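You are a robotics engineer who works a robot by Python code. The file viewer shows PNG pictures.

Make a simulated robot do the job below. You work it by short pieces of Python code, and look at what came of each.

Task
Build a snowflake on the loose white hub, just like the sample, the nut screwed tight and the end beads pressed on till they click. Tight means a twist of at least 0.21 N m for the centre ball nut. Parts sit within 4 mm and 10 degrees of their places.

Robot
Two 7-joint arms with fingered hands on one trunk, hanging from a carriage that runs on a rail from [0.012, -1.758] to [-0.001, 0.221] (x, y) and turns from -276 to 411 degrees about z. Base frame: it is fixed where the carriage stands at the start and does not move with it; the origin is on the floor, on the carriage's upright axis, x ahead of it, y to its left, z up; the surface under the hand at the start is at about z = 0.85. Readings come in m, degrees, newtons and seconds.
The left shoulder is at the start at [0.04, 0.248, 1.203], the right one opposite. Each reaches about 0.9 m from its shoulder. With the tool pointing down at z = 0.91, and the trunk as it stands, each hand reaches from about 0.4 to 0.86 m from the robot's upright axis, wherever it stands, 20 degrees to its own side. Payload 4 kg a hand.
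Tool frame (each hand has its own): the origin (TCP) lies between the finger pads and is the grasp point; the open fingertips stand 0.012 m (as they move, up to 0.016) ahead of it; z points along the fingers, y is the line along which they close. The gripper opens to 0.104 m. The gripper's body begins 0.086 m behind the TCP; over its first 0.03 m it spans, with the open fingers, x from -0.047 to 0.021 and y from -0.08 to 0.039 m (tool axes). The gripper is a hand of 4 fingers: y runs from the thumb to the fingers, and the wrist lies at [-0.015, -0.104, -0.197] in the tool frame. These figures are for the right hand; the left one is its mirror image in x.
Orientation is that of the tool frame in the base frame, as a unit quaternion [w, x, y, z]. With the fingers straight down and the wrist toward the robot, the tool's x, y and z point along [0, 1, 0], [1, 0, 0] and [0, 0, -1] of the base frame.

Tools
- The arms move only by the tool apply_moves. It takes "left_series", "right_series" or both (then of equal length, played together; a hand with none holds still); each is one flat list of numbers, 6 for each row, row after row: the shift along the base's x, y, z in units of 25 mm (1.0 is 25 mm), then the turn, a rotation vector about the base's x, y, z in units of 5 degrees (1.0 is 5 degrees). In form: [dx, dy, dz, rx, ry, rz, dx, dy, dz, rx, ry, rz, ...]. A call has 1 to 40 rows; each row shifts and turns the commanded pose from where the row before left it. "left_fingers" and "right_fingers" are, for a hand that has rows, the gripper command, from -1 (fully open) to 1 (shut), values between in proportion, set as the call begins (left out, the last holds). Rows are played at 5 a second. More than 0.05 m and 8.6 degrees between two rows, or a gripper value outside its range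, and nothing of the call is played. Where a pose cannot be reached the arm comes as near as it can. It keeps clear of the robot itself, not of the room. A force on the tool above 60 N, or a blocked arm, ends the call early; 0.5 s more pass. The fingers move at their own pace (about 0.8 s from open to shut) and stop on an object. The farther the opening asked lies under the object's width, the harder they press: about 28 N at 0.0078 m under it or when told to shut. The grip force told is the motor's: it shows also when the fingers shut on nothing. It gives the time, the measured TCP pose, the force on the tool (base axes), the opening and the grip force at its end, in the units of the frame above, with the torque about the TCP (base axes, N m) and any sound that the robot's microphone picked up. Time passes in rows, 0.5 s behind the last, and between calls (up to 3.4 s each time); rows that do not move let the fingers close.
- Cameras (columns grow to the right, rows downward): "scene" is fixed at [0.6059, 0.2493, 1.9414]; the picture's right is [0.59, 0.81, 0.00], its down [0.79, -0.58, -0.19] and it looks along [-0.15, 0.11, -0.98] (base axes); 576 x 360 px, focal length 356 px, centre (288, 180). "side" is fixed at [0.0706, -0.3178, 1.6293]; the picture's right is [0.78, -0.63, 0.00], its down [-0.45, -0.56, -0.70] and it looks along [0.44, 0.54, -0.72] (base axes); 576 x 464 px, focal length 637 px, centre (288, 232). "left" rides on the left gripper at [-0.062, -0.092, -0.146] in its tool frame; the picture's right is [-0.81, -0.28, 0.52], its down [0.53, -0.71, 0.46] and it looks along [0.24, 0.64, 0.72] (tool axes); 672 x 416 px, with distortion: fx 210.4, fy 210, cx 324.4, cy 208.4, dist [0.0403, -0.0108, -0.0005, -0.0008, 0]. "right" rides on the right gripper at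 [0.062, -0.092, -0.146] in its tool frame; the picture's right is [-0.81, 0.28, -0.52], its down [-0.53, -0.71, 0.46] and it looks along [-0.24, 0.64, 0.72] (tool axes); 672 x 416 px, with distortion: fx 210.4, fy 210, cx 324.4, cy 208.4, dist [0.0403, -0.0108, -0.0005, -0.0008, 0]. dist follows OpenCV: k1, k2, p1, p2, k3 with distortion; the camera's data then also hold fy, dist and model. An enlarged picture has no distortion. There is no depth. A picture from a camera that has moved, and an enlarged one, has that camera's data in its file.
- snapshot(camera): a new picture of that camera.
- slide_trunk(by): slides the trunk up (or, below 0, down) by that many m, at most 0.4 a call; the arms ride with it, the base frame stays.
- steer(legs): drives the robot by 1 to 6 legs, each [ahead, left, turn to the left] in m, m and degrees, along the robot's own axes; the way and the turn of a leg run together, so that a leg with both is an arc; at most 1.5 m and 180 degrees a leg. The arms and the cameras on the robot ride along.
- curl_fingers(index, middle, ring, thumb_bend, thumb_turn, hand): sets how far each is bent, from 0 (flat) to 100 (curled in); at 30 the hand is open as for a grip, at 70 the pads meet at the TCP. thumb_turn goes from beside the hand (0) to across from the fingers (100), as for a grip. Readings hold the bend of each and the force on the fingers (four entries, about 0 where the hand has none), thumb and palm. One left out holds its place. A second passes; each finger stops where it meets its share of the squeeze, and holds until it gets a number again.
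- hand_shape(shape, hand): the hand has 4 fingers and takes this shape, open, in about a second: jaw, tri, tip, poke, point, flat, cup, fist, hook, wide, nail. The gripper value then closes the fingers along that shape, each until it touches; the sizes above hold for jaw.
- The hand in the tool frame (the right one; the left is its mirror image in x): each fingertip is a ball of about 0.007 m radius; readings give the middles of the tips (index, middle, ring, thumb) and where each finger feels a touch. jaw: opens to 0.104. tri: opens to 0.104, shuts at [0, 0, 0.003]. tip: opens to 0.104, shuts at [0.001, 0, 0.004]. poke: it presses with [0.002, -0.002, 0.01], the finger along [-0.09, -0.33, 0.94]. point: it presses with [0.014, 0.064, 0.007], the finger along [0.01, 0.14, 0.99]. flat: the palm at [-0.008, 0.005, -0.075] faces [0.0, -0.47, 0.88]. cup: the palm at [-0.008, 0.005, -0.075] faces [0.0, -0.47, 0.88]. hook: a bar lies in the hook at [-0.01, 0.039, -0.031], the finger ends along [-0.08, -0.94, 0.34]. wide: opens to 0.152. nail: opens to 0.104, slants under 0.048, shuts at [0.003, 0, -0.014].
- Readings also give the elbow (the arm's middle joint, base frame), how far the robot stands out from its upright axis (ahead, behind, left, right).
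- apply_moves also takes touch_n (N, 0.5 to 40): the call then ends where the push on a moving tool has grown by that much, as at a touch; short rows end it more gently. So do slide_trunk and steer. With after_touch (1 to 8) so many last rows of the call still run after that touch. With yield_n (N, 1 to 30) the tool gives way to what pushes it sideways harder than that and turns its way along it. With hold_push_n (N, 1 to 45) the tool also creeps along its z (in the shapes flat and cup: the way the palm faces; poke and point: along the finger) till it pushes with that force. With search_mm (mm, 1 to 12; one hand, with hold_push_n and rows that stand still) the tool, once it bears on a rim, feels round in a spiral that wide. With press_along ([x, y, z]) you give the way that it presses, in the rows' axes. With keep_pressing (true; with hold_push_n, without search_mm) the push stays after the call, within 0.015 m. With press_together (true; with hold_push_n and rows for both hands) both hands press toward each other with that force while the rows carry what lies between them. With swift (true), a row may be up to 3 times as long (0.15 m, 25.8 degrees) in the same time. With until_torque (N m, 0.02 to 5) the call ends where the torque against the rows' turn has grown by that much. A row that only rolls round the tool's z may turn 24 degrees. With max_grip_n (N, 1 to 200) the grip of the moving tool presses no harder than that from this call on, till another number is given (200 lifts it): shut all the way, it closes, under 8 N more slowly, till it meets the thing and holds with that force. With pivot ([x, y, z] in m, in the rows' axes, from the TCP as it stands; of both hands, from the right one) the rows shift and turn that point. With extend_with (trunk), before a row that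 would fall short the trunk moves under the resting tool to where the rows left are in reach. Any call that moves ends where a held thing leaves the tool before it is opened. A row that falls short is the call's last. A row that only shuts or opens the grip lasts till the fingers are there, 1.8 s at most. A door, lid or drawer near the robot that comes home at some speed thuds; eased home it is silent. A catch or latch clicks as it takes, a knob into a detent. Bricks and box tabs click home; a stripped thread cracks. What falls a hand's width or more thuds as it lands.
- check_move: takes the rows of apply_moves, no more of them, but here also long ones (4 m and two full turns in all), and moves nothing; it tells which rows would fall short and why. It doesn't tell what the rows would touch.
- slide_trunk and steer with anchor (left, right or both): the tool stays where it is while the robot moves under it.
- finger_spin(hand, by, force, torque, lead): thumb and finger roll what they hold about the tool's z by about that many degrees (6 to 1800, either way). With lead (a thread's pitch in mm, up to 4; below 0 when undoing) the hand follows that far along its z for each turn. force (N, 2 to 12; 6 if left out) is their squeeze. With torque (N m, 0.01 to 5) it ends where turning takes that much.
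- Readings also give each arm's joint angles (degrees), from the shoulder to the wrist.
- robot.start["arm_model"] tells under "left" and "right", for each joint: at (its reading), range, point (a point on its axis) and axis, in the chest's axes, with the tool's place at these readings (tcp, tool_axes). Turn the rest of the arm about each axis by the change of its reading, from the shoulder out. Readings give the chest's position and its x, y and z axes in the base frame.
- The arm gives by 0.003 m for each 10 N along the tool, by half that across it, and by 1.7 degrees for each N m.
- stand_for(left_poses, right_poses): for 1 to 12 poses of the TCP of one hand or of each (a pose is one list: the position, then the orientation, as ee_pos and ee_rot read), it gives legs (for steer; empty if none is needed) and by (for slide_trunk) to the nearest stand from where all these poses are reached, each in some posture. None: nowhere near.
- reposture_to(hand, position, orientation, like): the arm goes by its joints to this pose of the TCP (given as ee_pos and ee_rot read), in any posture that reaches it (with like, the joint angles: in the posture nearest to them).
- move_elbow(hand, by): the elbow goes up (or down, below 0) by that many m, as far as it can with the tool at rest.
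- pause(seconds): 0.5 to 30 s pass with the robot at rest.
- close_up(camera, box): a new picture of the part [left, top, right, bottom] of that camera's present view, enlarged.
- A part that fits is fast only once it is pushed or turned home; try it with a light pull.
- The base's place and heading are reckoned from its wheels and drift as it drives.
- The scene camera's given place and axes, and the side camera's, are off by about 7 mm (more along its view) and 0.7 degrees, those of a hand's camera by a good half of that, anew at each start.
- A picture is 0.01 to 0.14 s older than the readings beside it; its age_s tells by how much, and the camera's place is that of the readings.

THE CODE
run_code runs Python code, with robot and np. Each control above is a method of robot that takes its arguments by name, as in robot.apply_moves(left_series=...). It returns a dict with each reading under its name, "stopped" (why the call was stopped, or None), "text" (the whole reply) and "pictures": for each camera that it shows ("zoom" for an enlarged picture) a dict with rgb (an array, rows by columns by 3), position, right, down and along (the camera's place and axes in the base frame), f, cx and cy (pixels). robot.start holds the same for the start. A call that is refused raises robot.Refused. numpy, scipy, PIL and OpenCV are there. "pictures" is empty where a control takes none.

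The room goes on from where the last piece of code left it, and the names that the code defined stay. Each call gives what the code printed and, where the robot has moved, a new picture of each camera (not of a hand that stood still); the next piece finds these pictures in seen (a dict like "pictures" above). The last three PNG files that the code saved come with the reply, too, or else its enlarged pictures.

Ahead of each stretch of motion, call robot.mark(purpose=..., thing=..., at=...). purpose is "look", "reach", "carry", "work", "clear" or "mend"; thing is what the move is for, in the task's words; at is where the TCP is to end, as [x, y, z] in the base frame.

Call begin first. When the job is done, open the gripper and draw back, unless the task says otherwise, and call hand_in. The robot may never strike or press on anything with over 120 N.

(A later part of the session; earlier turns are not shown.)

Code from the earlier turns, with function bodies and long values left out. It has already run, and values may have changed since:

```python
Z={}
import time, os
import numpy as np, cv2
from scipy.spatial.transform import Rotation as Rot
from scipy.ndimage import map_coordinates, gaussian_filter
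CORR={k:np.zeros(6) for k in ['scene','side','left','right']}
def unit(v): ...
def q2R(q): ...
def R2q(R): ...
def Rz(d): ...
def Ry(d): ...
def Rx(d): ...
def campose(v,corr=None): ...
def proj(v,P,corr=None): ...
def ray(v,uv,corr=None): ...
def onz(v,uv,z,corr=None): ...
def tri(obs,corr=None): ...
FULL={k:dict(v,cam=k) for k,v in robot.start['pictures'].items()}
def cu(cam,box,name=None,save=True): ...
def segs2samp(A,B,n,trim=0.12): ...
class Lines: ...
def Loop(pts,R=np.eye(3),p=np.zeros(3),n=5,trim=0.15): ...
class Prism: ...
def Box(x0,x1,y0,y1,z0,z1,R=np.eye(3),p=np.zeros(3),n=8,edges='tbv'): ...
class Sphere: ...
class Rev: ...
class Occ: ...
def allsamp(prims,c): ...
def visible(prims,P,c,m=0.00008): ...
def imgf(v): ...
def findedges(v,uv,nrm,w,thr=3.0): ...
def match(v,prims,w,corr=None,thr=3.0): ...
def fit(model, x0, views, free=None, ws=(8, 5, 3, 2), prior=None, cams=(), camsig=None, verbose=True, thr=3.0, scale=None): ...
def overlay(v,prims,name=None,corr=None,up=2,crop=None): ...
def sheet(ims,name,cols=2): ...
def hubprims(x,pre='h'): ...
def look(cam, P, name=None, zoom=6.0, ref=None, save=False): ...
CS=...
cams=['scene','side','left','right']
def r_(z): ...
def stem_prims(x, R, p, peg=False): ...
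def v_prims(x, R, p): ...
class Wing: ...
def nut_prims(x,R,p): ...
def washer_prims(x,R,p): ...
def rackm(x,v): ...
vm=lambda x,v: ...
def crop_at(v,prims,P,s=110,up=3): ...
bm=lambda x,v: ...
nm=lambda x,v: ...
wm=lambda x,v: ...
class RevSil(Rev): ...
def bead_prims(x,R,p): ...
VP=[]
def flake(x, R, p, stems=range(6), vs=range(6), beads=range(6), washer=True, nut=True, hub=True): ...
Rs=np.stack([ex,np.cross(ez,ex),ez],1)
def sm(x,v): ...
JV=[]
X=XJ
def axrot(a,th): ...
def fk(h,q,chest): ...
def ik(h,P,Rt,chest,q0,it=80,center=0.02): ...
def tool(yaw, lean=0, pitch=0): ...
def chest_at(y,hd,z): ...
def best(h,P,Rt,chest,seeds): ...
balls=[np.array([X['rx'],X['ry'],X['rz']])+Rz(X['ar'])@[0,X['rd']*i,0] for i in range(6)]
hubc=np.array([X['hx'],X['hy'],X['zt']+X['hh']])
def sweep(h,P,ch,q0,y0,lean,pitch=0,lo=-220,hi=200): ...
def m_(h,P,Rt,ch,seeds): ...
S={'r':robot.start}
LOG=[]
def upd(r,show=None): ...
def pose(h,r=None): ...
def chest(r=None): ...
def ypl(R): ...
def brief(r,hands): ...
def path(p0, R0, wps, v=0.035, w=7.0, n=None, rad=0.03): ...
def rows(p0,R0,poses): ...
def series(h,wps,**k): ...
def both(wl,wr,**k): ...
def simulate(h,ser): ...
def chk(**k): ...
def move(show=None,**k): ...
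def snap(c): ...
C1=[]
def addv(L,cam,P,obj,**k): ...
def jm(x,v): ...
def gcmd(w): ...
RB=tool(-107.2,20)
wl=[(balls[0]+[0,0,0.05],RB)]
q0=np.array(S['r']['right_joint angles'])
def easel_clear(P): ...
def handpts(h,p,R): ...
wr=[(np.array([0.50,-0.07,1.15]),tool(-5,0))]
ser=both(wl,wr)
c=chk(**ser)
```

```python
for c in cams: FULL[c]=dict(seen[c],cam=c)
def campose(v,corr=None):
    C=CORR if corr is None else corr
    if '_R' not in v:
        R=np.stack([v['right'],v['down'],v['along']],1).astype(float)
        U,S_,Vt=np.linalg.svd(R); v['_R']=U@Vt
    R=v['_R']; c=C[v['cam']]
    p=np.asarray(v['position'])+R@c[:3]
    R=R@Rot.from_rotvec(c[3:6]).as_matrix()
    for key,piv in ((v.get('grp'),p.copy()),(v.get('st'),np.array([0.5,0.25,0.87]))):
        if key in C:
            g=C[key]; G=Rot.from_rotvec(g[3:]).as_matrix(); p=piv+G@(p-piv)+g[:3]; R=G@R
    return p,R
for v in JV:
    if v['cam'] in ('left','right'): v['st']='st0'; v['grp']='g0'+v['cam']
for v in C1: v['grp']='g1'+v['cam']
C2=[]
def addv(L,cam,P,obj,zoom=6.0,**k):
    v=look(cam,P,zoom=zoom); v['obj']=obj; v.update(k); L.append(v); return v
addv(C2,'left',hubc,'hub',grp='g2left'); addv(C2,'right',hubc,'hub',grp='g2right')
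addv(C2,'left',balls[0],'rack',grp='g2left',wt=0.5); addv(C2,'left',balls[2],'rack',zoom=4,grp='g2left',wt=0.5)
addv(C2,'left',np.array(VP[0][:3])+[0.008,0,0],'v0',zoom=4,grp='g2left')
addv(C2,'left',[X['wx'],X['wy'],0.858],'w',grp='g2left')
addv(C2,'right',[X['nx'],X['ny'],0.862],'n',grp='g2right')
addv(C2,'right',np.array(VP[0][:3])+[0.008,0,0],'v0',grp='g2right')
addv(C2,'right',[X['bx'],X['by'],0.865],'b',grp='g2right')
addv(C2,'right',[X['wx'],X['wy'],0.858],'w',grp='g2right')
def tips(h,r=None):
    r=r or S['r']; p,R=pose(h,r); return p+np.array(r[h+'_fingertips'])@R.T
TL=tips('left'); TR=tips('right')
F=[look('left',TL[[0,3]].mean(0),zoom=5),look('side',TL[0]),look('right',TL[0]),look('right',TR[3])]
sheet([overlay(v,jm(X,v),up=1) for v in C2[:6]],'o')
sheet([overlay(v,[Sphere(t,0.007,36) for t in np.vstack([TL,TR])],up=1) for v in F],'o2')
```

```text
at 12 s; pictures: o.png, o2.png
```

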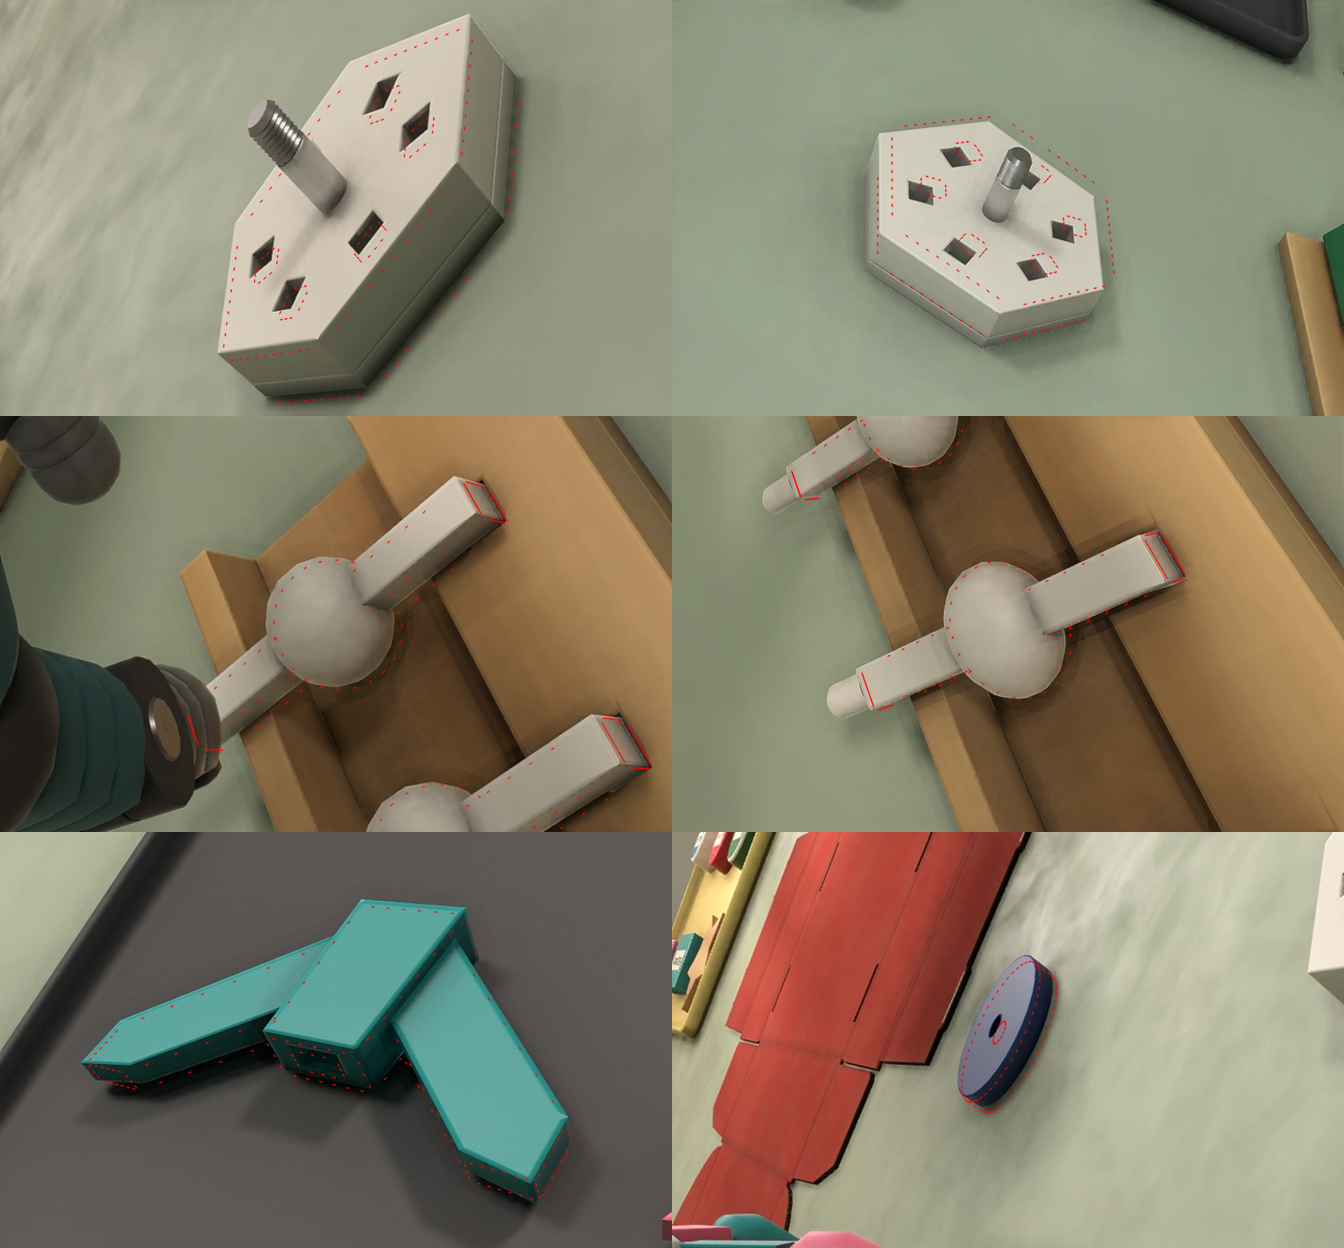

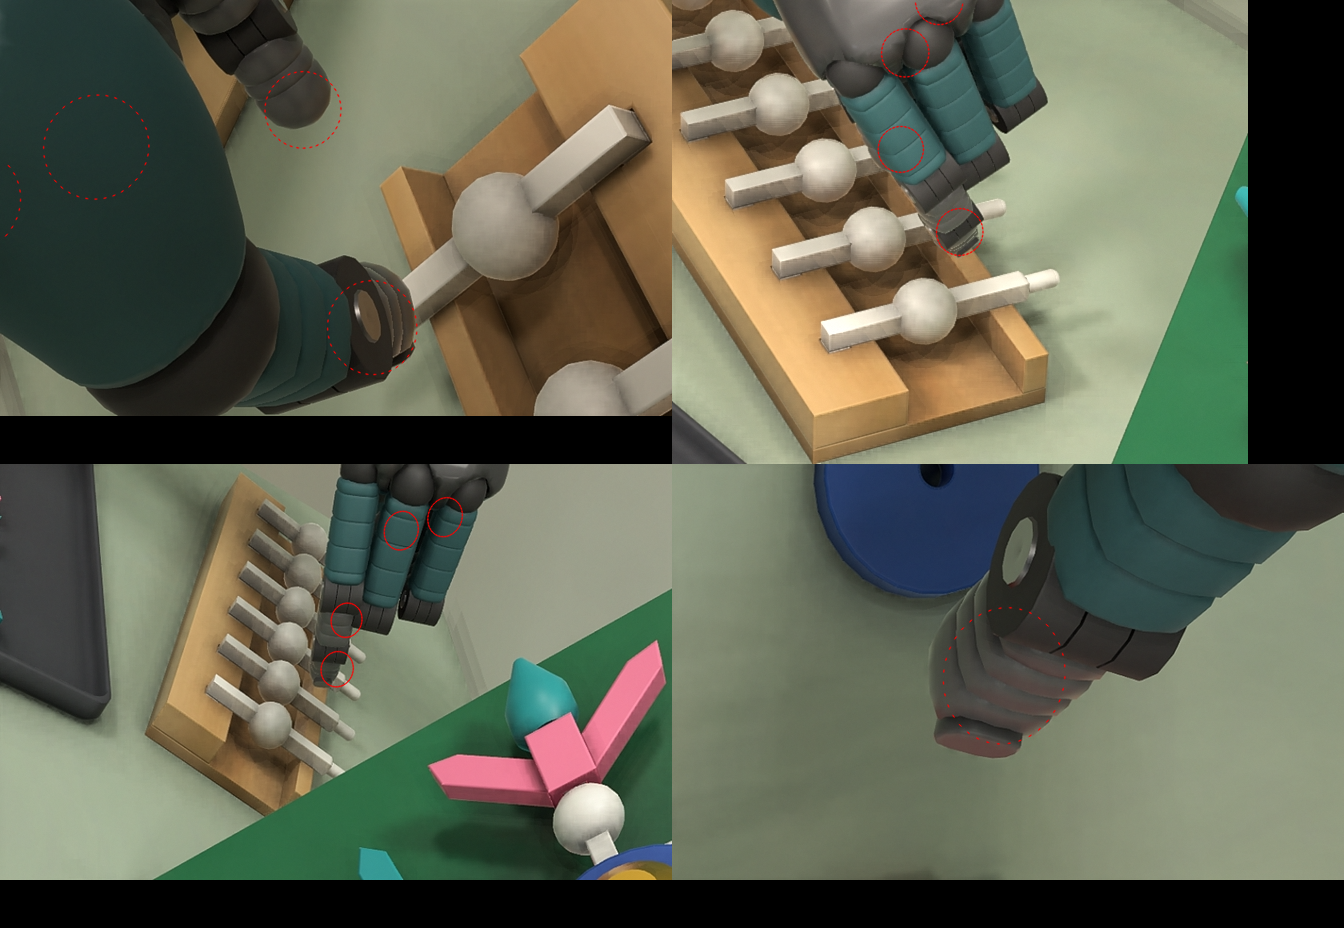

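```python
lib5=r'''
def prealign(v,prims,rad=22,corr=None):
    idx,n,uv=match(v,prims,0,corr)
    if len(idx)<5: return np.zeros(2)
    F=np.stack([gaussian_filter(f,1.0) for f in imgf(v)]); gy,gx=np.gradient(F,axis=(1,2)); H,W=F.shape[1:]
    d=np.arange(-rad,rad+1); bestv=-1
    ui=np.round(uv-0.5).astype(int); sc=np.zeros((len(d),len(d)))
    for a,dy in enumerate(d):
        yy=np.clip(ui[:,1]+dy,0,H-1)[None,:]; xx=np.clip(ui[:,0][None,:]+d[:,None],0,W-1)
        g=np.linalg.norm(gx[:,yy,xx]*n[:,0]+gy[:,yy,xx]*n[:,1],axis=0)
        sc[a]=np.sqrt(np.minimum(g,25)).mean(1)
    sc*=1-0.08*(d[:,None]**2+d[None,:]**2)/rad**2
    a,b=np.unravel_index(sc.argmax(),sc.shape); return np.array([d[b],d[a]],float)
def match2(v,prims,w,corr=None,shift=None,thr=3.0):
    idx,n,uv=match(v,prims,0,corr)
    if len(idx)==0: return idx,n,uv
    if shift is not None: uv=uv+shift
    off,good=findedges(v,uv,n,w,thr)
    return idx[good],n[good],(uv+n*off[:,None])[good]
class Rec(dict):
    def __getitem__(s,k): s.used.add(k); return dict.__getitem__(s,k)
    def get(s,k,d=None): s.used.add(k); return dict.get(s,k,d)
def fit2(model,x0,views,free,ws=(5,3,2),prior=None,csig=None,pre=0,verbose=True,thr=3.0,iters=3,extra=None):
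    # csig: {corr key: sigma(6)} free camera/group corrections (prior mean 0 unless given as (mean,sigma))
    x=dict(x0); prior=prior or {}; csig=csig or {}; corr={k:np.array(a,float) for k,a in CORR.items()}
    for k in csig: corr.setdefault(k,np.zeros(6))
    names=list(free)+[(k,j) for k in csig for j in range(6)]; ix={k:i for i,k in enumerate(names)}; N=len(names)
    stp=np.array([(0.01 if k.startswith('a') else 1e-5) if isinstance(k,str) else 2e-5 for k in names])
    for it,w in enumerate(ws):
        M=[];deps=[]
        for v in views:
            xr=Rec(x); xr.used=set(); pr=model(xr,v)
            sh=prealign(v,pr,pre,corr) if (pre and it==0) else None
            M.append(match2(v,pr,w*v.get('wmul',1),corr,sh,thr))
            deps.append([k for k in free if k in xr.used]+[(k,j) for k in csig if k in (v['cam'],v.get('grp'),v.get('st')) for j in range(6)])
        for sub in range(iters):
            A=np.zeros((N,N)); b=np.zeros(N); stats=[]
            for v,(idx,n,q),dep in zip(views,M,deps):
                if len(idx)==0: stats.append((v['cam'],0,None)); continue
                c,_=campose(v,corr); P0=allsamp(model(x,v),c)[0][idx]
                r=((proj(v,P0,corr)-q)*n).sum(1); stats.append((v['cam'],len(r),round(float(np.median(np.abs(r))),2)))
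                if sub==0:
                    J=np.zeros((len(r),len(dep)))
                    for j,k in enumerate(dep):
                        if isinstance(k,str):
                            x2=dict(x); x2[k]+=stp[ix[k]]; r2=((proj(v,allsamp(model(x2,v),c)[0][idx],corr)-q)*n).sum(1)
                        else:
                            c2=dict(corr); c2[k[0]]=corr[k[0]].copy(); c2[k[0]][k[1]]+=stp[ix[k]]; r2=((proj(v,P0,c2)-q)*n).sum(1)
                        J[:,j]=(r2-r)/stp[ix[k]]
                    v['_J']=J
                J=v['_J']; s=(0.25*w+0.2)*v.get('wmul',1)
                if pre and it==0 and sub==0: s=30
                wt=v.get('wt',1)**2/(1+(r/s)**2); ii=[ix[k] for k in dep]
                A[np.ix_(ii,ii)]+=J.T@(J*wt[:,None]); b[ii]-=J.T@(wt*r)
            for k in free:
                m,sg=prior.get(k,(x[k],30.0 if k.startswith('a') else 0.03)); A[ix[k],ix[k]]+=1/sg**2; b[ix[k]]-=(x[k]-m)/sg**2
            for k,sg in csig.items():
                m,sg=sg if isinstance(sg,tuple) else (np.zeros(6),sg)
                for j in range(6): A[ix[k,j],ix[k,j]]+=1/sg[j]**2; b[ix[k,j]]-=(corr[k][j]-m[j])/sg[j]**2
            d=np.linalg.solve(A,b)
            for k,dd in zip(names,d):
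                if isinstance(k,str): x[k]+=dd
                else: corr[k[0]]=corr[k[0]].copy(); corr[k[0]][k[1]]+=dd
    sd=np.sqrt(np.diag(np.linalg.inv(A)))
    if verbose:
        print(' views:',' '.join('%s:%d/%s'%(a[:2],b_,c_) for a,b_,c_ in stats))
        print(' ',', '.join(('%s=%.2f(%.2f)'%(k,x[k],sd[ix[k]]) if k.startswith('a') else '%s=%.2f(%.2f)'%(k,x[k]*1000,sd[ix[k]]*1000)) for k in free))
        if verbose>1:
            for k in csig: print('  ',k,np.round(corr[k]*1000,2),np.round([sd[ix[k,j]]*1000 for j in range(6)],2))
    return x,corr
'''
open('lib5.py','w').write(lib5); exec(lib5)
GS=np.array([.0004]*3+[.002]*3)
csig=dict(CS); csig['st0']=np.array([.003,.003,.0005,.0005,.0005,.006])
for g in ('g0','g1','g2'):
    for h in ('left','right'): csig[g+h]=GS
fr=['hx','hy','ah','zt','hh','hap','hs','hr','rx','ry','rz','ar','rd','sw','st','sb','sin','sout','av','vz','wx','wy','nx','ny','bx','by','bh4','nh3','cx','cy','cz','a1','a2','a3','vl','vw','vh','vs','ww','wl','wt','wh','w0','aw','wr','wth','nr1','nh2','nr3']+['v%d%s'%(i,a) for i in (0,1,3,4) for a in 'xy']
X['wz']=0.0
t0=time.time()
ALL=JV+C1+C2
XJ,cc=fit2(jm,X,ALL,fr,ws=(4,3,2),csig=csig,pre=20,verbose=2,iters=4)
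print(time.time()-t0)
```

```text
views: sc:135/0.06 si:155/0.17 le:154/0.14 ri:147/0.13 sc:601/0.14 sc:566/0.14 si:575/0.32 si:509/0.31 le:615/0.21 le:623/0.16 ri:343/0.28 ri:274/0.29 sc:121/0.36 si:116/0.39 le:132/0.33 sc:123/0.28 si:113/0.29 le:133/0.28 sc:135/0.23 si:114/0.41 le:123/0.22 sc:139/0.24 si:117/0.39 si:94/0.22 ri:91/0.26 sc:75/0.18 si:70/0.11 le:70/0.11 sc:68/0.13 si:92/0.14 le:84/0.19 sc:94/0.28 sc:259/0.22 ri:277/0.15 si:264/0.24 le:160/0.21 ri:138/0.32 le:473/0.2 le:120/0.23 le:117/0.29 le:119/0.33 le:94/0.28 ri:91/0.38 le:75/0.11 ri:251/0.21 le:137/0.4 le:143/0.17 ri:152/0.17 le:163/0.38 le:156/0.26 le:117/0.42 le:94/0.15 ri:78/0.1 ri:114/0.33 ri:86/0.16 ri:86/0.26
  hx=502.52(0.35), hy=178.30(0.37), ah=5.19(0.08), zt=849.03(1.70), hh=17.99(0.04), hap=35.35(0.03), hs=7.52(0.02), hr=22.89(0.02), rx=718.31(0.46), ry=370.65(0.50), rz=872.23(1.70), ar=-17.35(0.07), rd=39.83(0.03), sw=7.02(0.04), st=6.80(0.05), sb=10.37(0.02), sin=33.92(0.05), sout=34.51(0.05), av=-1.37(0.08), vz=860.74(1.70), wx=557.59(0.43), wy=-78.93(0.36), nx=445.82(0.41), ny=289.18(0.40), bx=378.75(0.40), by=246.08(0.42), bh4=34.20(0.07), nh3=21.19(0.06), cx=709.78(0.34), cy=102.49(0.43), cz=1013.16(1.72), a1=-0.32(0.09), a2=0.50(0.08), a3=0.15(0.05), vl=23.91(0.04), vw=14.97(0.04), vh=14.63(0.08), vs=7.71(0.10), ww=11.06(0.03), wl=49.04(0.08), wt=7.19(0.09), wh=7.76(0.06), w0=-8.25(0.06), aw=50.50(0.07), wr=28.68(0.02), wth=8.16(0.05), nr1=14.87(0.02), nh2=14.16(0.06), nr3=7.94(0.02), v0x=559.86(0.48), v0y=405.55(0.44), v1x=475.21(0.49), v1y=407.71(0.43), v3x=477.56(0.58), v3y=497.32(0.47), v4x=564.45(0.66), v4y=584.59(0.52)
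   scene [  2.97   1.39 -11.55   8.13  -2.73   5.97] [0.62 0.91 1.91 0.59 0.57 1.24]
   side [ 1.3   3.48  4.92  4.65 -8.38  4.26] [0.92 1.29 1.5  0.31 0.92 0.91]
   left [3.62 0.7  5.1  4.78 3.7  2.68] [1.08 0.63 1.44 1.34 1.24 1.39]
   right [-2.57  2.49 -0.51 -1.12  5.73 -1.81] [0.85 0.94 1.37 1.33 1.27 1.42]
   st0 [-0.24 -0.05  0.27  0.33  0.22 -0.67] [0.48 0.46 0.3  0.47 0.47 1.34]
   g0left [ 0.01  0.36  0.71  0.05 -1.6  -0.54] [0.37 0.36 0.32 1.2  1.2  1.44]
   g0right [-0.02 -0.36 -0.53 -0.86  0.86  2.86] [0.37 0.36 0.31 1.21 1.26 1.44]
   g1left [-0.58 -0.43 -0.16 -0.82  0.87 -0.22] [0.35 0.34 0.27 1.16 1.18 1.21]
   g1right [-0.08  0.68 -0.3   0.44  0.35 -1.01] [0.36 0.35 0.27 1.19 1.28 1.22]
   g2left [ 0.31 -0.45 -0.5   0.72 -0.96  0.12] [0.38 0.37 0.29 1.2  1.19 1.21]
   g2right [ 0.33  0.2   0.8   1.36 -0.94 -2.16] [0.38 0.39 0.28 1.22 1.23 1.22]
9.525999069213867
at 12 s; pictures: none, as the robot has not moved
```

```python
X=XJ; CORR.update(cc)
F[0]['grp']='g2left'; F[2]['grp']='g2right'; F[3]['grp']='g2right'
def gtips(h,grp,ref):
    # fingertips, moved with the pose correction of that hand's picture
    T=tips(h); g=CORR.get(grp,np.zeros(6)); piv=campose(dict(ref,grp=None,st=None))[0]
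    return piv+(T-piv)@Rot.from_rotvec(g[3:]).as_matrix().T+g[:3]
TL=gtips('left','g2left',F[0]); TR=gtips('right','g2right',F[2])
F.append(look('right',TR[0])); F[-1]['grp']='g2right'
F.append(look('side',TR[0]))
sp=[Sphere(t,0.007,36) for t in np.vstack([TL[[0,3]],TR])]
sheet([crop_at(v,sp,P,s=80,up=3) for v,P in zip([F[0]]+F,[TL[3],TL[0],TL[0],TL[0],TR[3],TR[0],TR[0]])],'o2',3)
```

```text
at 12 s; pictures: o2.png
```

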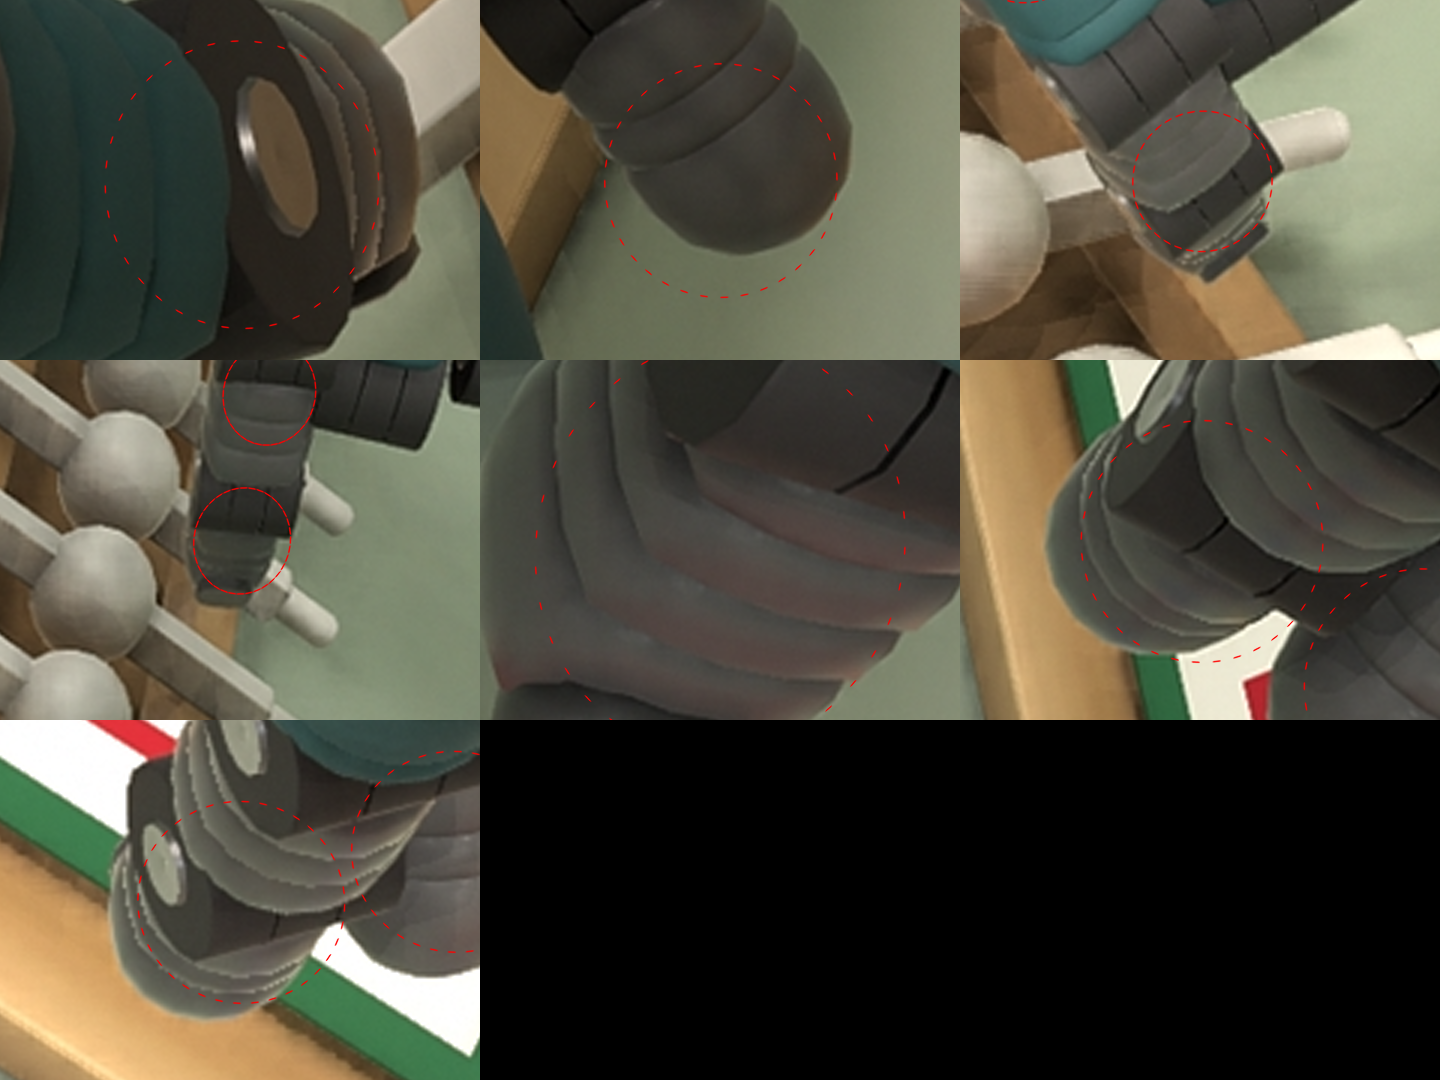

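```python
T1=tips('left',LOG[1]); 
a=overlay(Z['h1'],[Sphere(t,0.007,36) for t in T1],up=2)
T0=tips('left',robot.start)
b=overlay(Z['f3'],[Sphere(t,0.007,36) for t in T0],up=2)
sheet([a[400:928],b[400:928]],'o',1)
v=look('left',TR[0]); v['grp']='g2left'; v2=look('scene',TR[0]); v3=look('scene',TL[0]); v4=look('side',TR[3])
sheet([overlay(q,sp,up=1) for q in (v,v2,v3,v4)],'o2')
```

```text
at 12 s; pictures: o.png, o2.png
```

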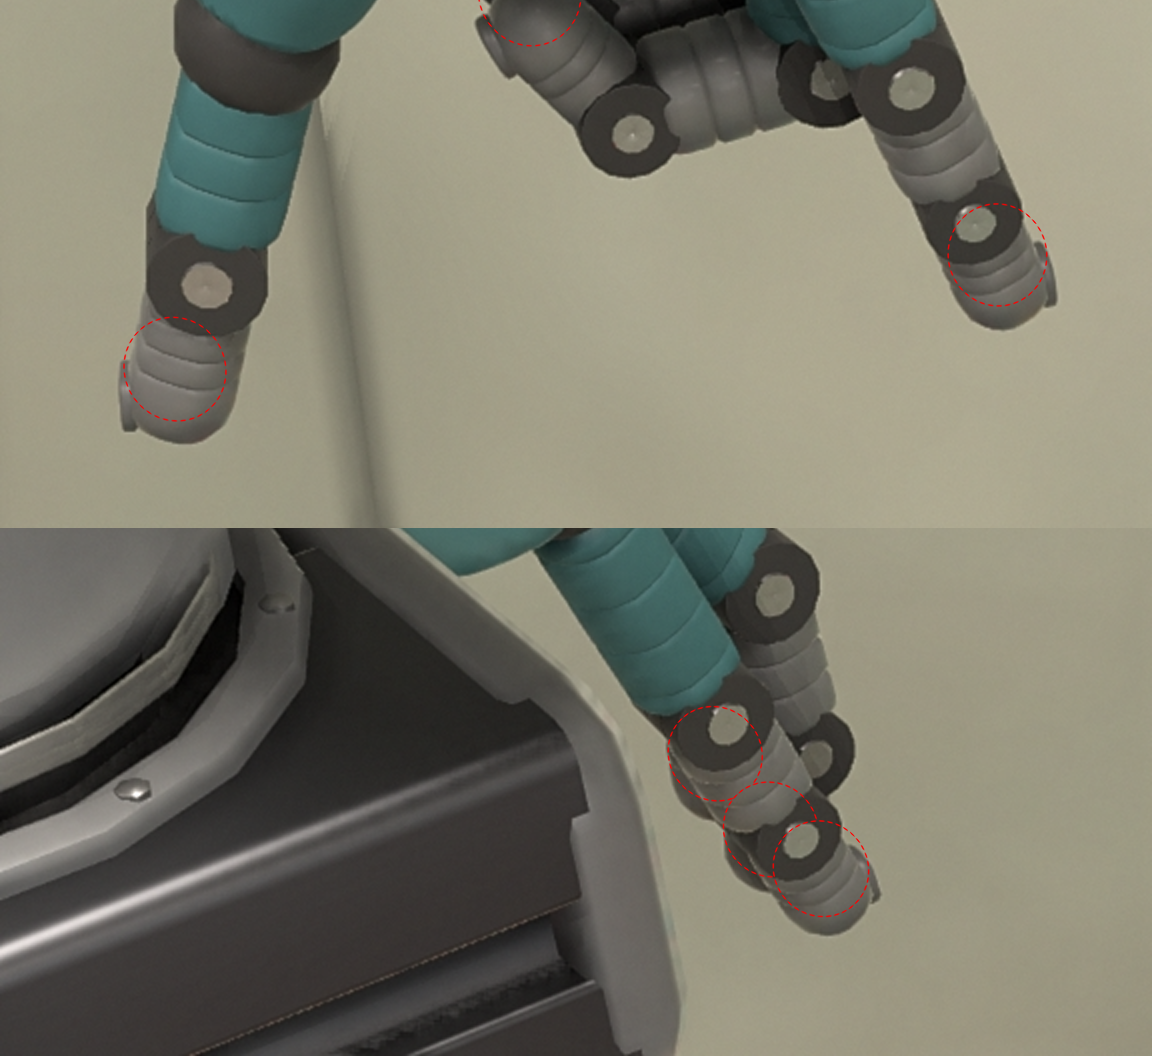

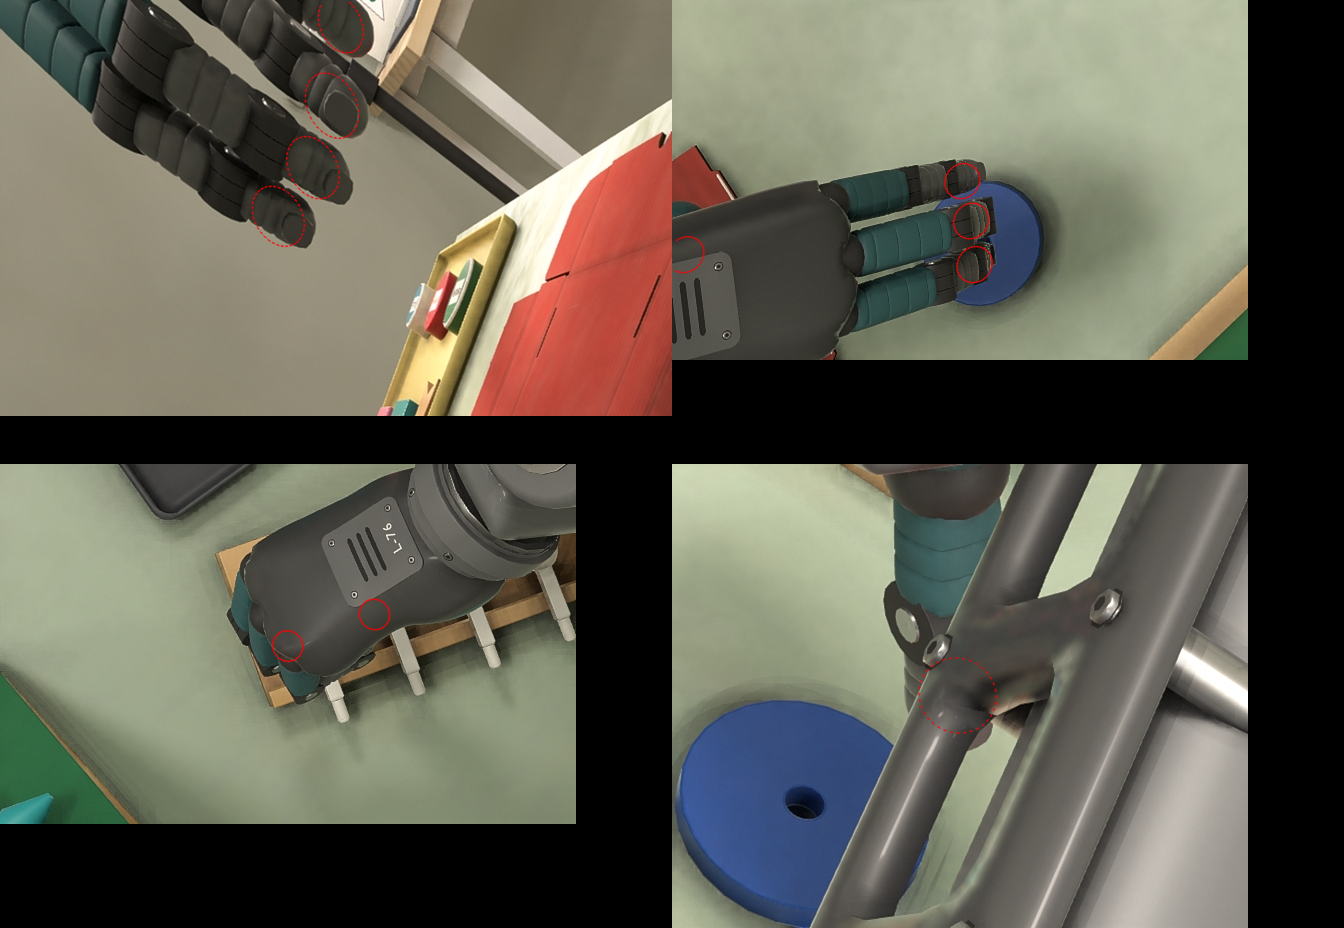

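```python
# tip observations: (view, hand, reading, finger, grp of that hand, stand, pixel)
r2=S['r']
def off(v,P,d): return proj(v,P)+np.array(d)
v['grp']='g2left'
TOBS=[(Z['h1'],'left',LOG[1],0,'g1left',None,np.array([500,341.5])),(Z['h1'],'left',LOG[1],3,'g1left',None,np.array([92.5,395])),
 (Z['f3'],'left',robot.start,0,'g0left','st0',np.array([414,382.5])),
 (F[0],'left',r2,0,'g2left',None,off(F[0],TL[0],(8,-11.3))),(F[0],'left',r2,3,'g2left',None,off(F[0],TL[3],(10,-11.3))),
 (F[4],'right',r2,0,'g2right',None,off(F[4],TR[0],(-16.3,1.7))),
 (F[5],'right',r2,0,'g2right',None,off(F[5],TR[0],(-11,9))),
 (F[1],'left',r2,0,'g2left',None,off(F[1],TL[0],(-3,9))),
 (v,'right',r2,0,'g2right',None,off(v,TR[0],(10,5)))]
def tipworld(h,r,i,grp,st,C):
    p,R=pose(h,r); T=p+R@np.array(r[h+'_fingertips'][i]); cp=p+R@np.array([-0.062 if h=='left' else 0.062,-0.092,-0.146])
    for key,piv in ((grp,cp),(st,np.array([0.5,0.25,0.87]))):
        if key in C: g=C[key]; T=piv+Rot.from_rotvec(g[3:]).as_matrix()@(T-piv)+g[:3]
    return T
def tipres(C):
    out=[]
    for v_,h,r,i,g,st,uv in TOBS:
        T=tipworld(h,r,i,g,st,C); d=np.linalg.norm(T-campose(v_,C)[0])
        out.append((proj(v_,T,C)-uv)/v_['f']*d/0.0005)
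    return np.concatenate(out)
src=lib5.replace("            d=np.linalg.solve(A,b)\n","""            if extra is not None:
                r0=extra(corr); J=np.zeros((len(r0),N))
                for k in names:
                    if not isinstance(k,str):
                        c2=dict(corr); c2[k[0]]=corr[k[0]].copy(); c2[k[0]][k[1]]+=2e-5; J[:,ix[k]]=(extra(c2)-r0)/2e-5
                A+=J.T@J; b-=J.T@r0
            d=np.linalg.solve(A,b)
""")
open('lib5.py','w').write(src); exec(src)
print(np.round(tipres(CORR).reshape(-1,2)*0.5,1).tolist())
XJ,cc=fit2(jm,X,ALL,fr,ws=(3,2),csig=csig,verbose=2,iters=3,extra=tipres)
print(np.round(tipres(cc).reshape(-1,2)*0.5,1).tolist())
```

```text
[[-0.6, -3.4], [-1.7, -2.3], [-1.2, -5.2], [-1.5, 2.1], [-1.6, 1.8], [2.8, -0.3], [2.3, -1.9], [0.9, -2.8], [-4.0, -2.0]]
 views: sc:135/0.06 si:155/0.17 le:154/0.15 ri:147/0.14 sc:601/0.14 sc:566/0.14 si:575/0.35 si:505/0.31 le:614/0.21 le:623/0.15 ri:342/0.25 ri:273/0.3 sc:122/0.36 si:115/0.36 le:132/0.31 sc:123/0.27 si:111/0.29 le:134/0.31 sc:135/0.23 si:116/0.45 le:123/0.29 sc:139/0.25 si:117/0.41 si:94/0.22 ri:91/0.27 sc:75/0.16 si:70/0.11 le:70/0.12 sc:68/0.11 si:92/0.13 le:84/0.17 sc:94/0.3 sc:258/0.29 ri:278/0.16 si:263/0.3 le:160/0.18 ri:138/0.32 le:472/0.21 le:120/0.23 le:119/0.28 le:119/0.35 le:94/0.29 ri:91/0.39 le:75/0.12 ri:253/0.31 le:137/0.5 le:143/0.19 ri:152/0.18 le:163/0.39 le:156/0.28 le:115/0.42 le:94/0.14 ri:78/0.1 ri:114/0.32 ri:86/0.17 ri:87/0.27
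  hx=502.51(0.28), hy=178.66(0.26), ah=5.18(0.07), zt=851.19(0.32), hh=18.03(0.04), hap=35.42(0.02), hs=7.53(0.02), hr=22.94(0.02), rx=718.79(0.34), ry=371.39(0.31), rz=874.48(0.32), ar=-17.36(0.06), rd=39.92(0.03), sw=7.04(0.04), st=6.81(0.05), sb=10.39(0.02), sin=34.00(0.05), sout=34.55(0.05), av=-1.36(0.06), vz=862.95(0.32), wx=557.68(0.38), wy=-79.13(0.29), nx=445.69(0.30), ny=289.81(0.28), bx=378.47(0.30), by=246.64(0.31), bh4=34.26(0.07), nh3=21.24(0.06), cx=710.11(0.29), cy=102.62(0.28), cz=1015.74(0.30), a1=-0.30(0.08), a2=0.52(0.08), a3=0.14(0.05), vl=23.96(0.04), vw=14.99(0.04), vh=14.65(0.08), vs=7.71(0.09), ww=11.08(0.03), wl=49.14(0.08), wt=7.20(0.09), wh=7.77(0.06), w0=-8.26(0.06), aw=50.50(0.07), wr=28.75(0.02), wth=8.17(0.05), nr1=14.89(0.02), nh2=14.19(0.06), nr3=7.96(0.02), v0x=559.97(0.34), v0y=406.39(0.28), v1x=475.13(0.34), v1y=408.56(0.30), v3x=477.49(0.40), v3y=498.33(0.32), v4x=564.59(0.46), v4y=585.83(0.36)
   scene [  3.2    0.31 -15.94   8.04  -2.44   6.02] [0.59 0.68 0.59 0.59 0.55 0.95]
   side [ 0.99  1.57  1.29  4.59 -8.35  4.36] [0.79 0.41 0.6  0.31 0.73 0.7 ]
   left [1.71 0.84 2.74 4.53 2.27 2.44] [0.27 0.29 0.29 1.11 1.15 1.24]
   right [-0.8   1.65 -2.93 -2.28  6.88 -1.28] [0.29 0.3  0.3  1.15 1.11 1.29]
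   st0 [0.28 0.22 0.34 0.27 0.2  0.01] [0.45 0.43 0.29 0.47 0.47 1.23]
   g0left [ 0.05  0.15  0.7  -1.1  -1.62 -2.23] [0.36 0.35 0.3  1.14 1.09 1.38]
   g0right [-0.05 -0.15 -0.48  0.13  0.75  3.58] [0.36 0.35 0.3  1.16 1.17 1.42]
   g1left [-0.42 -0.85  0.05 -1.45  1.12 -1.21] [0.31 0.29 0.25 1.09 1.05 1.14]
   g1right [ 0.25  0.82 -0.16  1.4  -0.83  0.37] [0.34 0.31 0.25 1.08 1.17 1.1 ]
   g2left [ 0.15 -0.45 -0.73  1.92 -0.64 -0.63] [0.31 0.3  0.26 1.11 1.13 1.12]
   g2right [-0.    0.48  0.6   1.89 -0.16 -0.69] [0.34 0.34 0.25 1.14 1.14 1.09]
[[0.5, -0.3], [-0.3, 0.7], [0.6, -2.3], [0.8, 1.6], [0.5, 0.9], [0.7, 0.4], [1.0, -0.1], [0.6, 0.1], [0.3, -0.1]]
at 12 s; pictures: none, as the robot has not moved
```

```python
X=XJ; CORR.update(cc)
balls=[np.array([X['rx'],X['ry'],X['rz']])+Rz(X['ar'])@[0,X['rd']*i,0] for i in range(6)]
hubc=np.array([X['hx'],X['hy'],X['zt']+X['hh']])
PC=np.array([0,-0.001,0.0037])
RB=tool(X['ar']-90,20)
tgt=balls[0]-RB@PC+RB@[0,0.0005,0]
robot.mark(purpose='reach',thing='white stem in the rack',at=[float(a) for a in tgt])
r=move(left_series=series('left',[(tgt,RB)],v=0.012),left_fingers=gcmd(0.0265),touch_n=4)
print(tgt,r['left_fingertips'])
def refresh(cs=cams):
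    for c in cs: snap(c)
refresh()
TL=tips('left')
vs=[look(c,balls[0]) for c in ('left','side','right')]
pr=stem_prims(X,Rz(X['ar']),balls[0])+[Sphere(TL[0],0.0064,36),Sphere(TL[3],0.0073,36)]
sheet([crop_at(q,pr,balls[0],s=s_,up=u) for q,s_,u in zip(vs,(230,110,110),(2,4,4))],'o')
```

```text
left t 14.2 stop: None pos [0.7166 0.3706 0.8769] yaw/lean/pitch [-107.08   20.21   -0.46] F [0.4, -0.4, -0.1] M [0.01, 0.0, 0.0] w 0.025 g 0.0 ff [0.0, 0.0, 0.0, 0.0, 0.1, 0.0] elbow [0.3594, 0.5884, 1.0464] q [30.1, 54.1, -17.8, 73.0, 92.9, -76.4, -95.6]
   | left joints allow a turn about the tool's z of: [100.0, -310.0]
[0.7171 0.3703 0.878 ] [[0.0001, 0.0205, 0.0035], [0.0091, -0.004, -0.0473], [0.0248, -0.007, -0.056], [-0.0005, -0.0208, 0.003]]
at 14 s; pictures: scene, left, side, o.png
```

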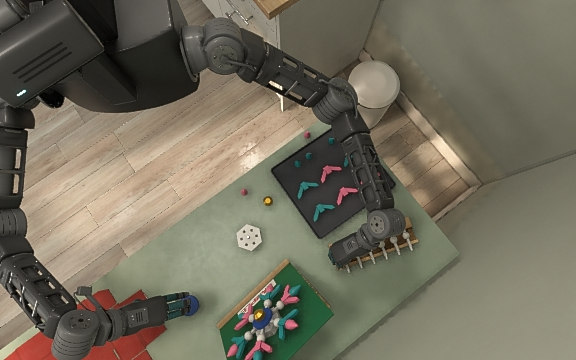

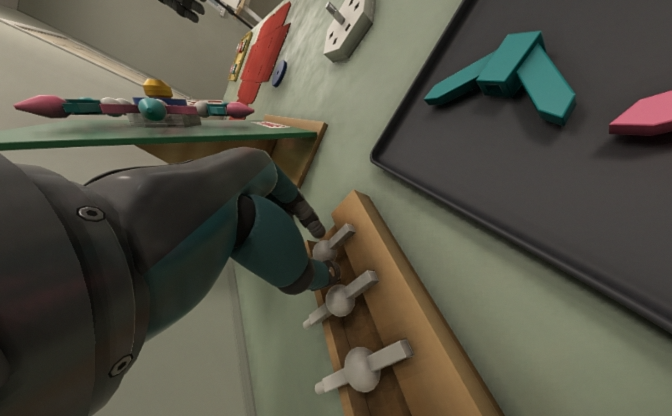

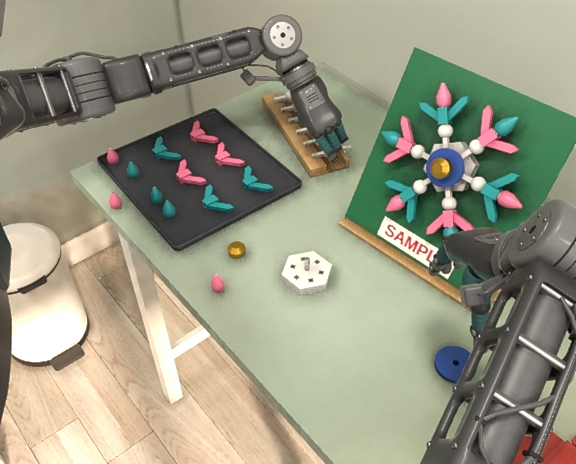

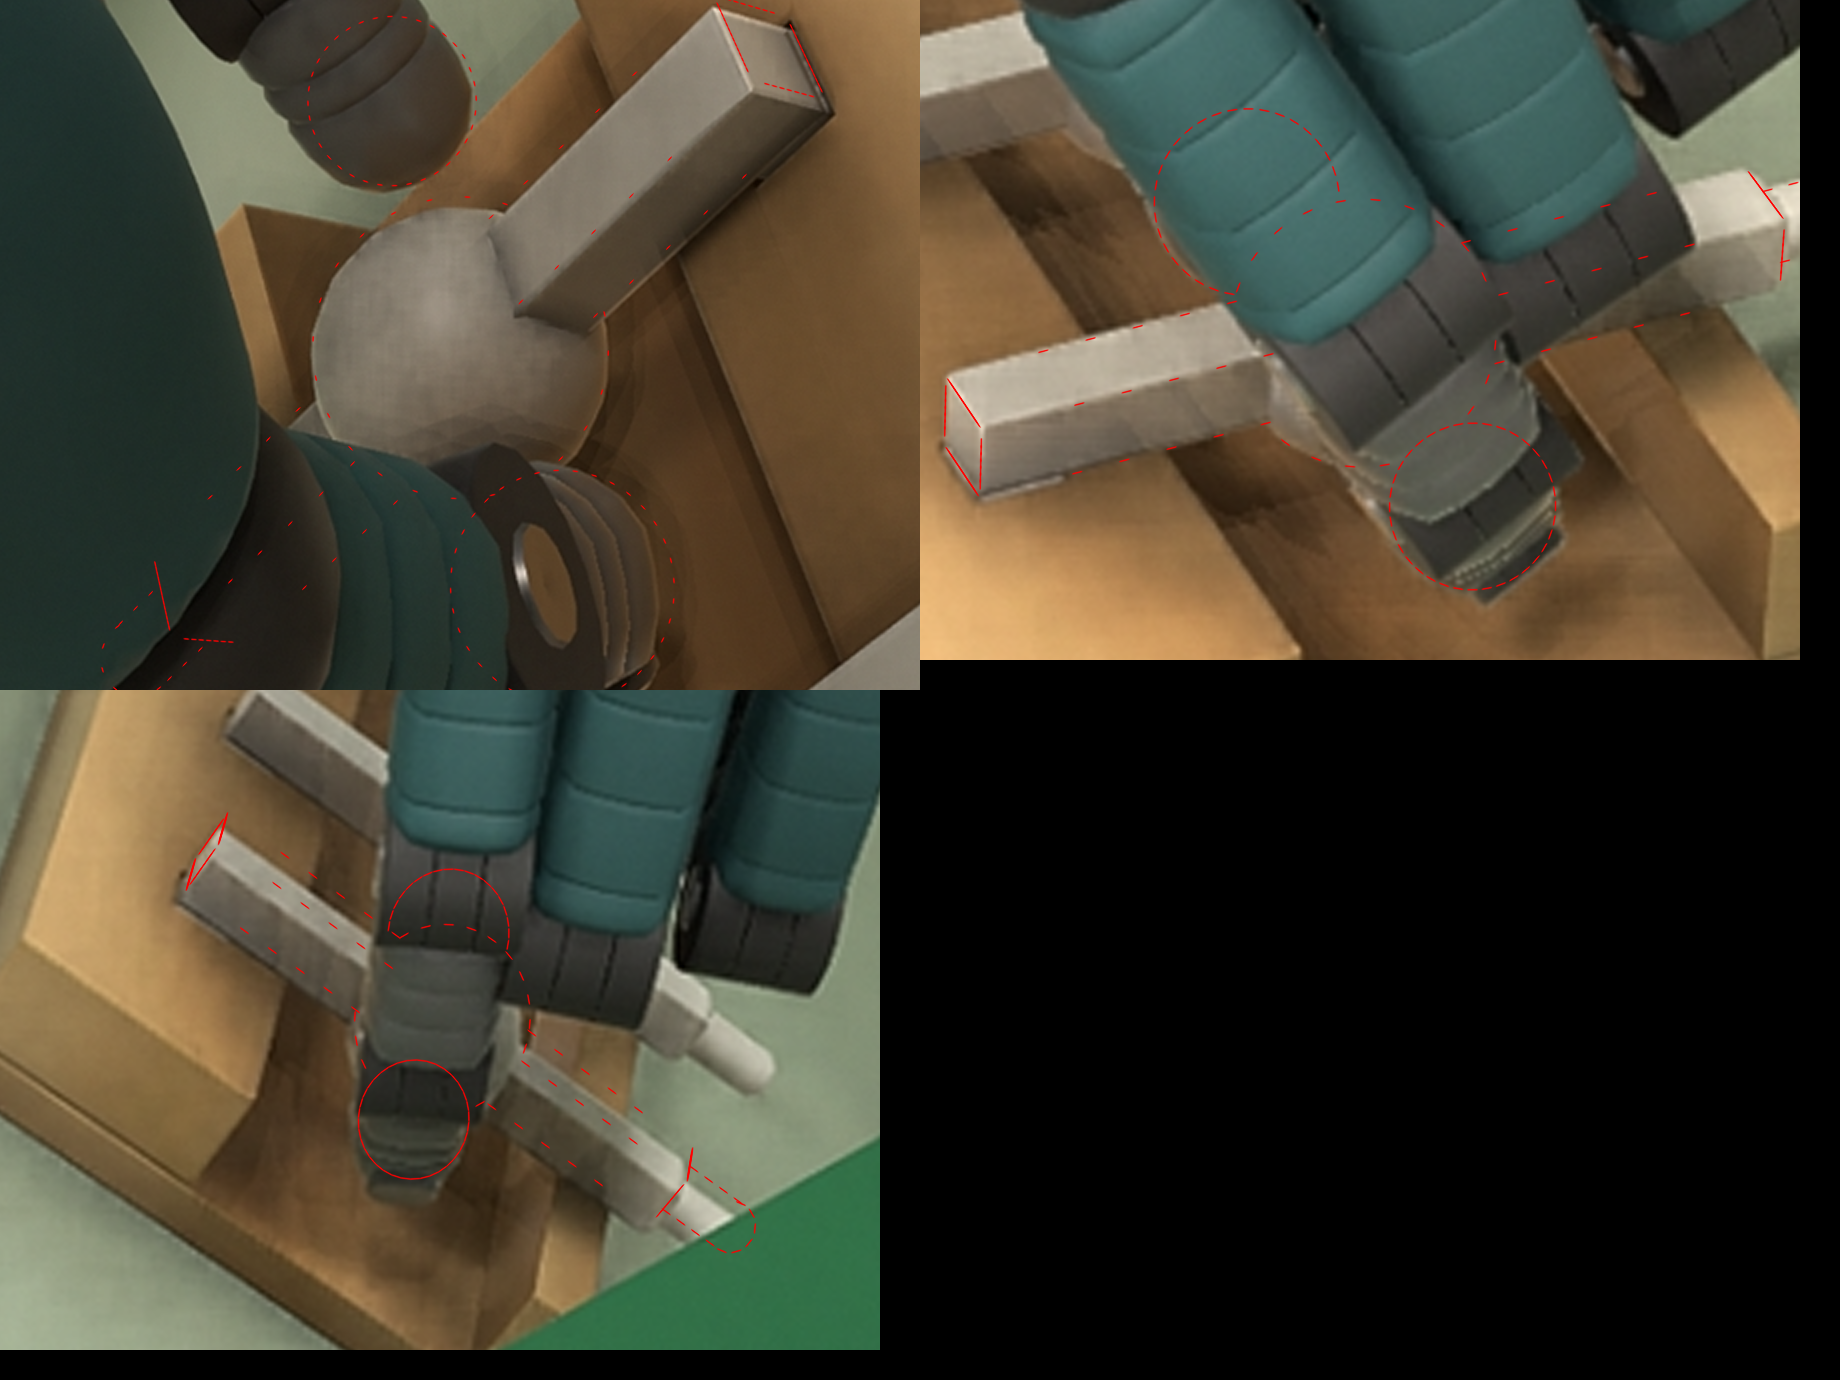

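```python
def shift_rows(d,n=1,rv=(0,0,0),hold=0):
    return [float(a) for a in (list(np.array(d)/0.025/n)+list(np.array(rv)/5/n))*n]+[0.]*6*hold
d=Rz(X['ar'])@[0.0005,0,0.0007]
r=move(left_series=shift_rows(d))
r=move(left_series=[0.]*6,left_fingers=1,max_grip_n=12)
print(r['left_fingertips'],r['left_bend'])
refresh()
TL=tips('left')
vs=[look(c,balls[0]) for c in ('left','side','right')]
pr=stem_prims(X,Rz(X['ar']),balls[0])+[Sphere(TL[0],0.0064,36),Sphere(TL[3],0.0073,36)]
sheet([crop_at(q,pr,balls[0],s=s_,up=u) for q,s_,u in zip(vs,(230,110,110),(2,4,4))][:2],'o')
```

```text
left t 14.8 stop: None pos [0.7174 0.3698 0.878 ] yaw/lean/pitch [-107.08   20.21   -0.46] F [0.1, -0.9, 0.3] M [-0.03, -0.02, -0.01] w 0.025 g 0.0 ff [0.1, 0.1, 0.0, 0.0, 0.0, 0.0] elbow [0.3589, 0.5912, 1.0473] q [30.3, 54.1, -17.8, 73.0, 92.9, -76.5, -95.6]
   | left joints allow a turn about the tool's z of: [100.0, -310.0]
left t 16.1 stop: None pos [0.7174 0.37   0.8789] yaw/lean/pitch [-107.08   20.21   -0.46] F [-0.1, 0.0, 0.6] M [0.0, 0.0, 0.02] w 0.016 g 11.9 ff [10.1, 0.0, 0.0, 0.0, 10.5, 0.0] elbow [0.3589, 0.5912, 1.0473] q [30.3, 54.2, -17.8, 73.0, 92.9, -76.6, -95.6]
   | left joints allow a turn about the tool's z of: [100.0, -310.0] | left_mean force: [-0.17, 0.03, 0.35] | left_touch: [[-0.0008, 0.0109, 0.0049], -, -, [-0.0008, -0.0095, 0.0036]] | right_mean force: [0.02, -0.02, -0.25]
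[[-0.0013, 0.0147, 0.003], [0.0081, -0.004, -0.0532], [0.0248, -0.007, -0.0612], [-0.0004, -0.0139, 0.0027]] [64.0, 97.0, 99.0, 65.0, 100.0]
at 16 s; pictures: scene, left, side, o.png
```

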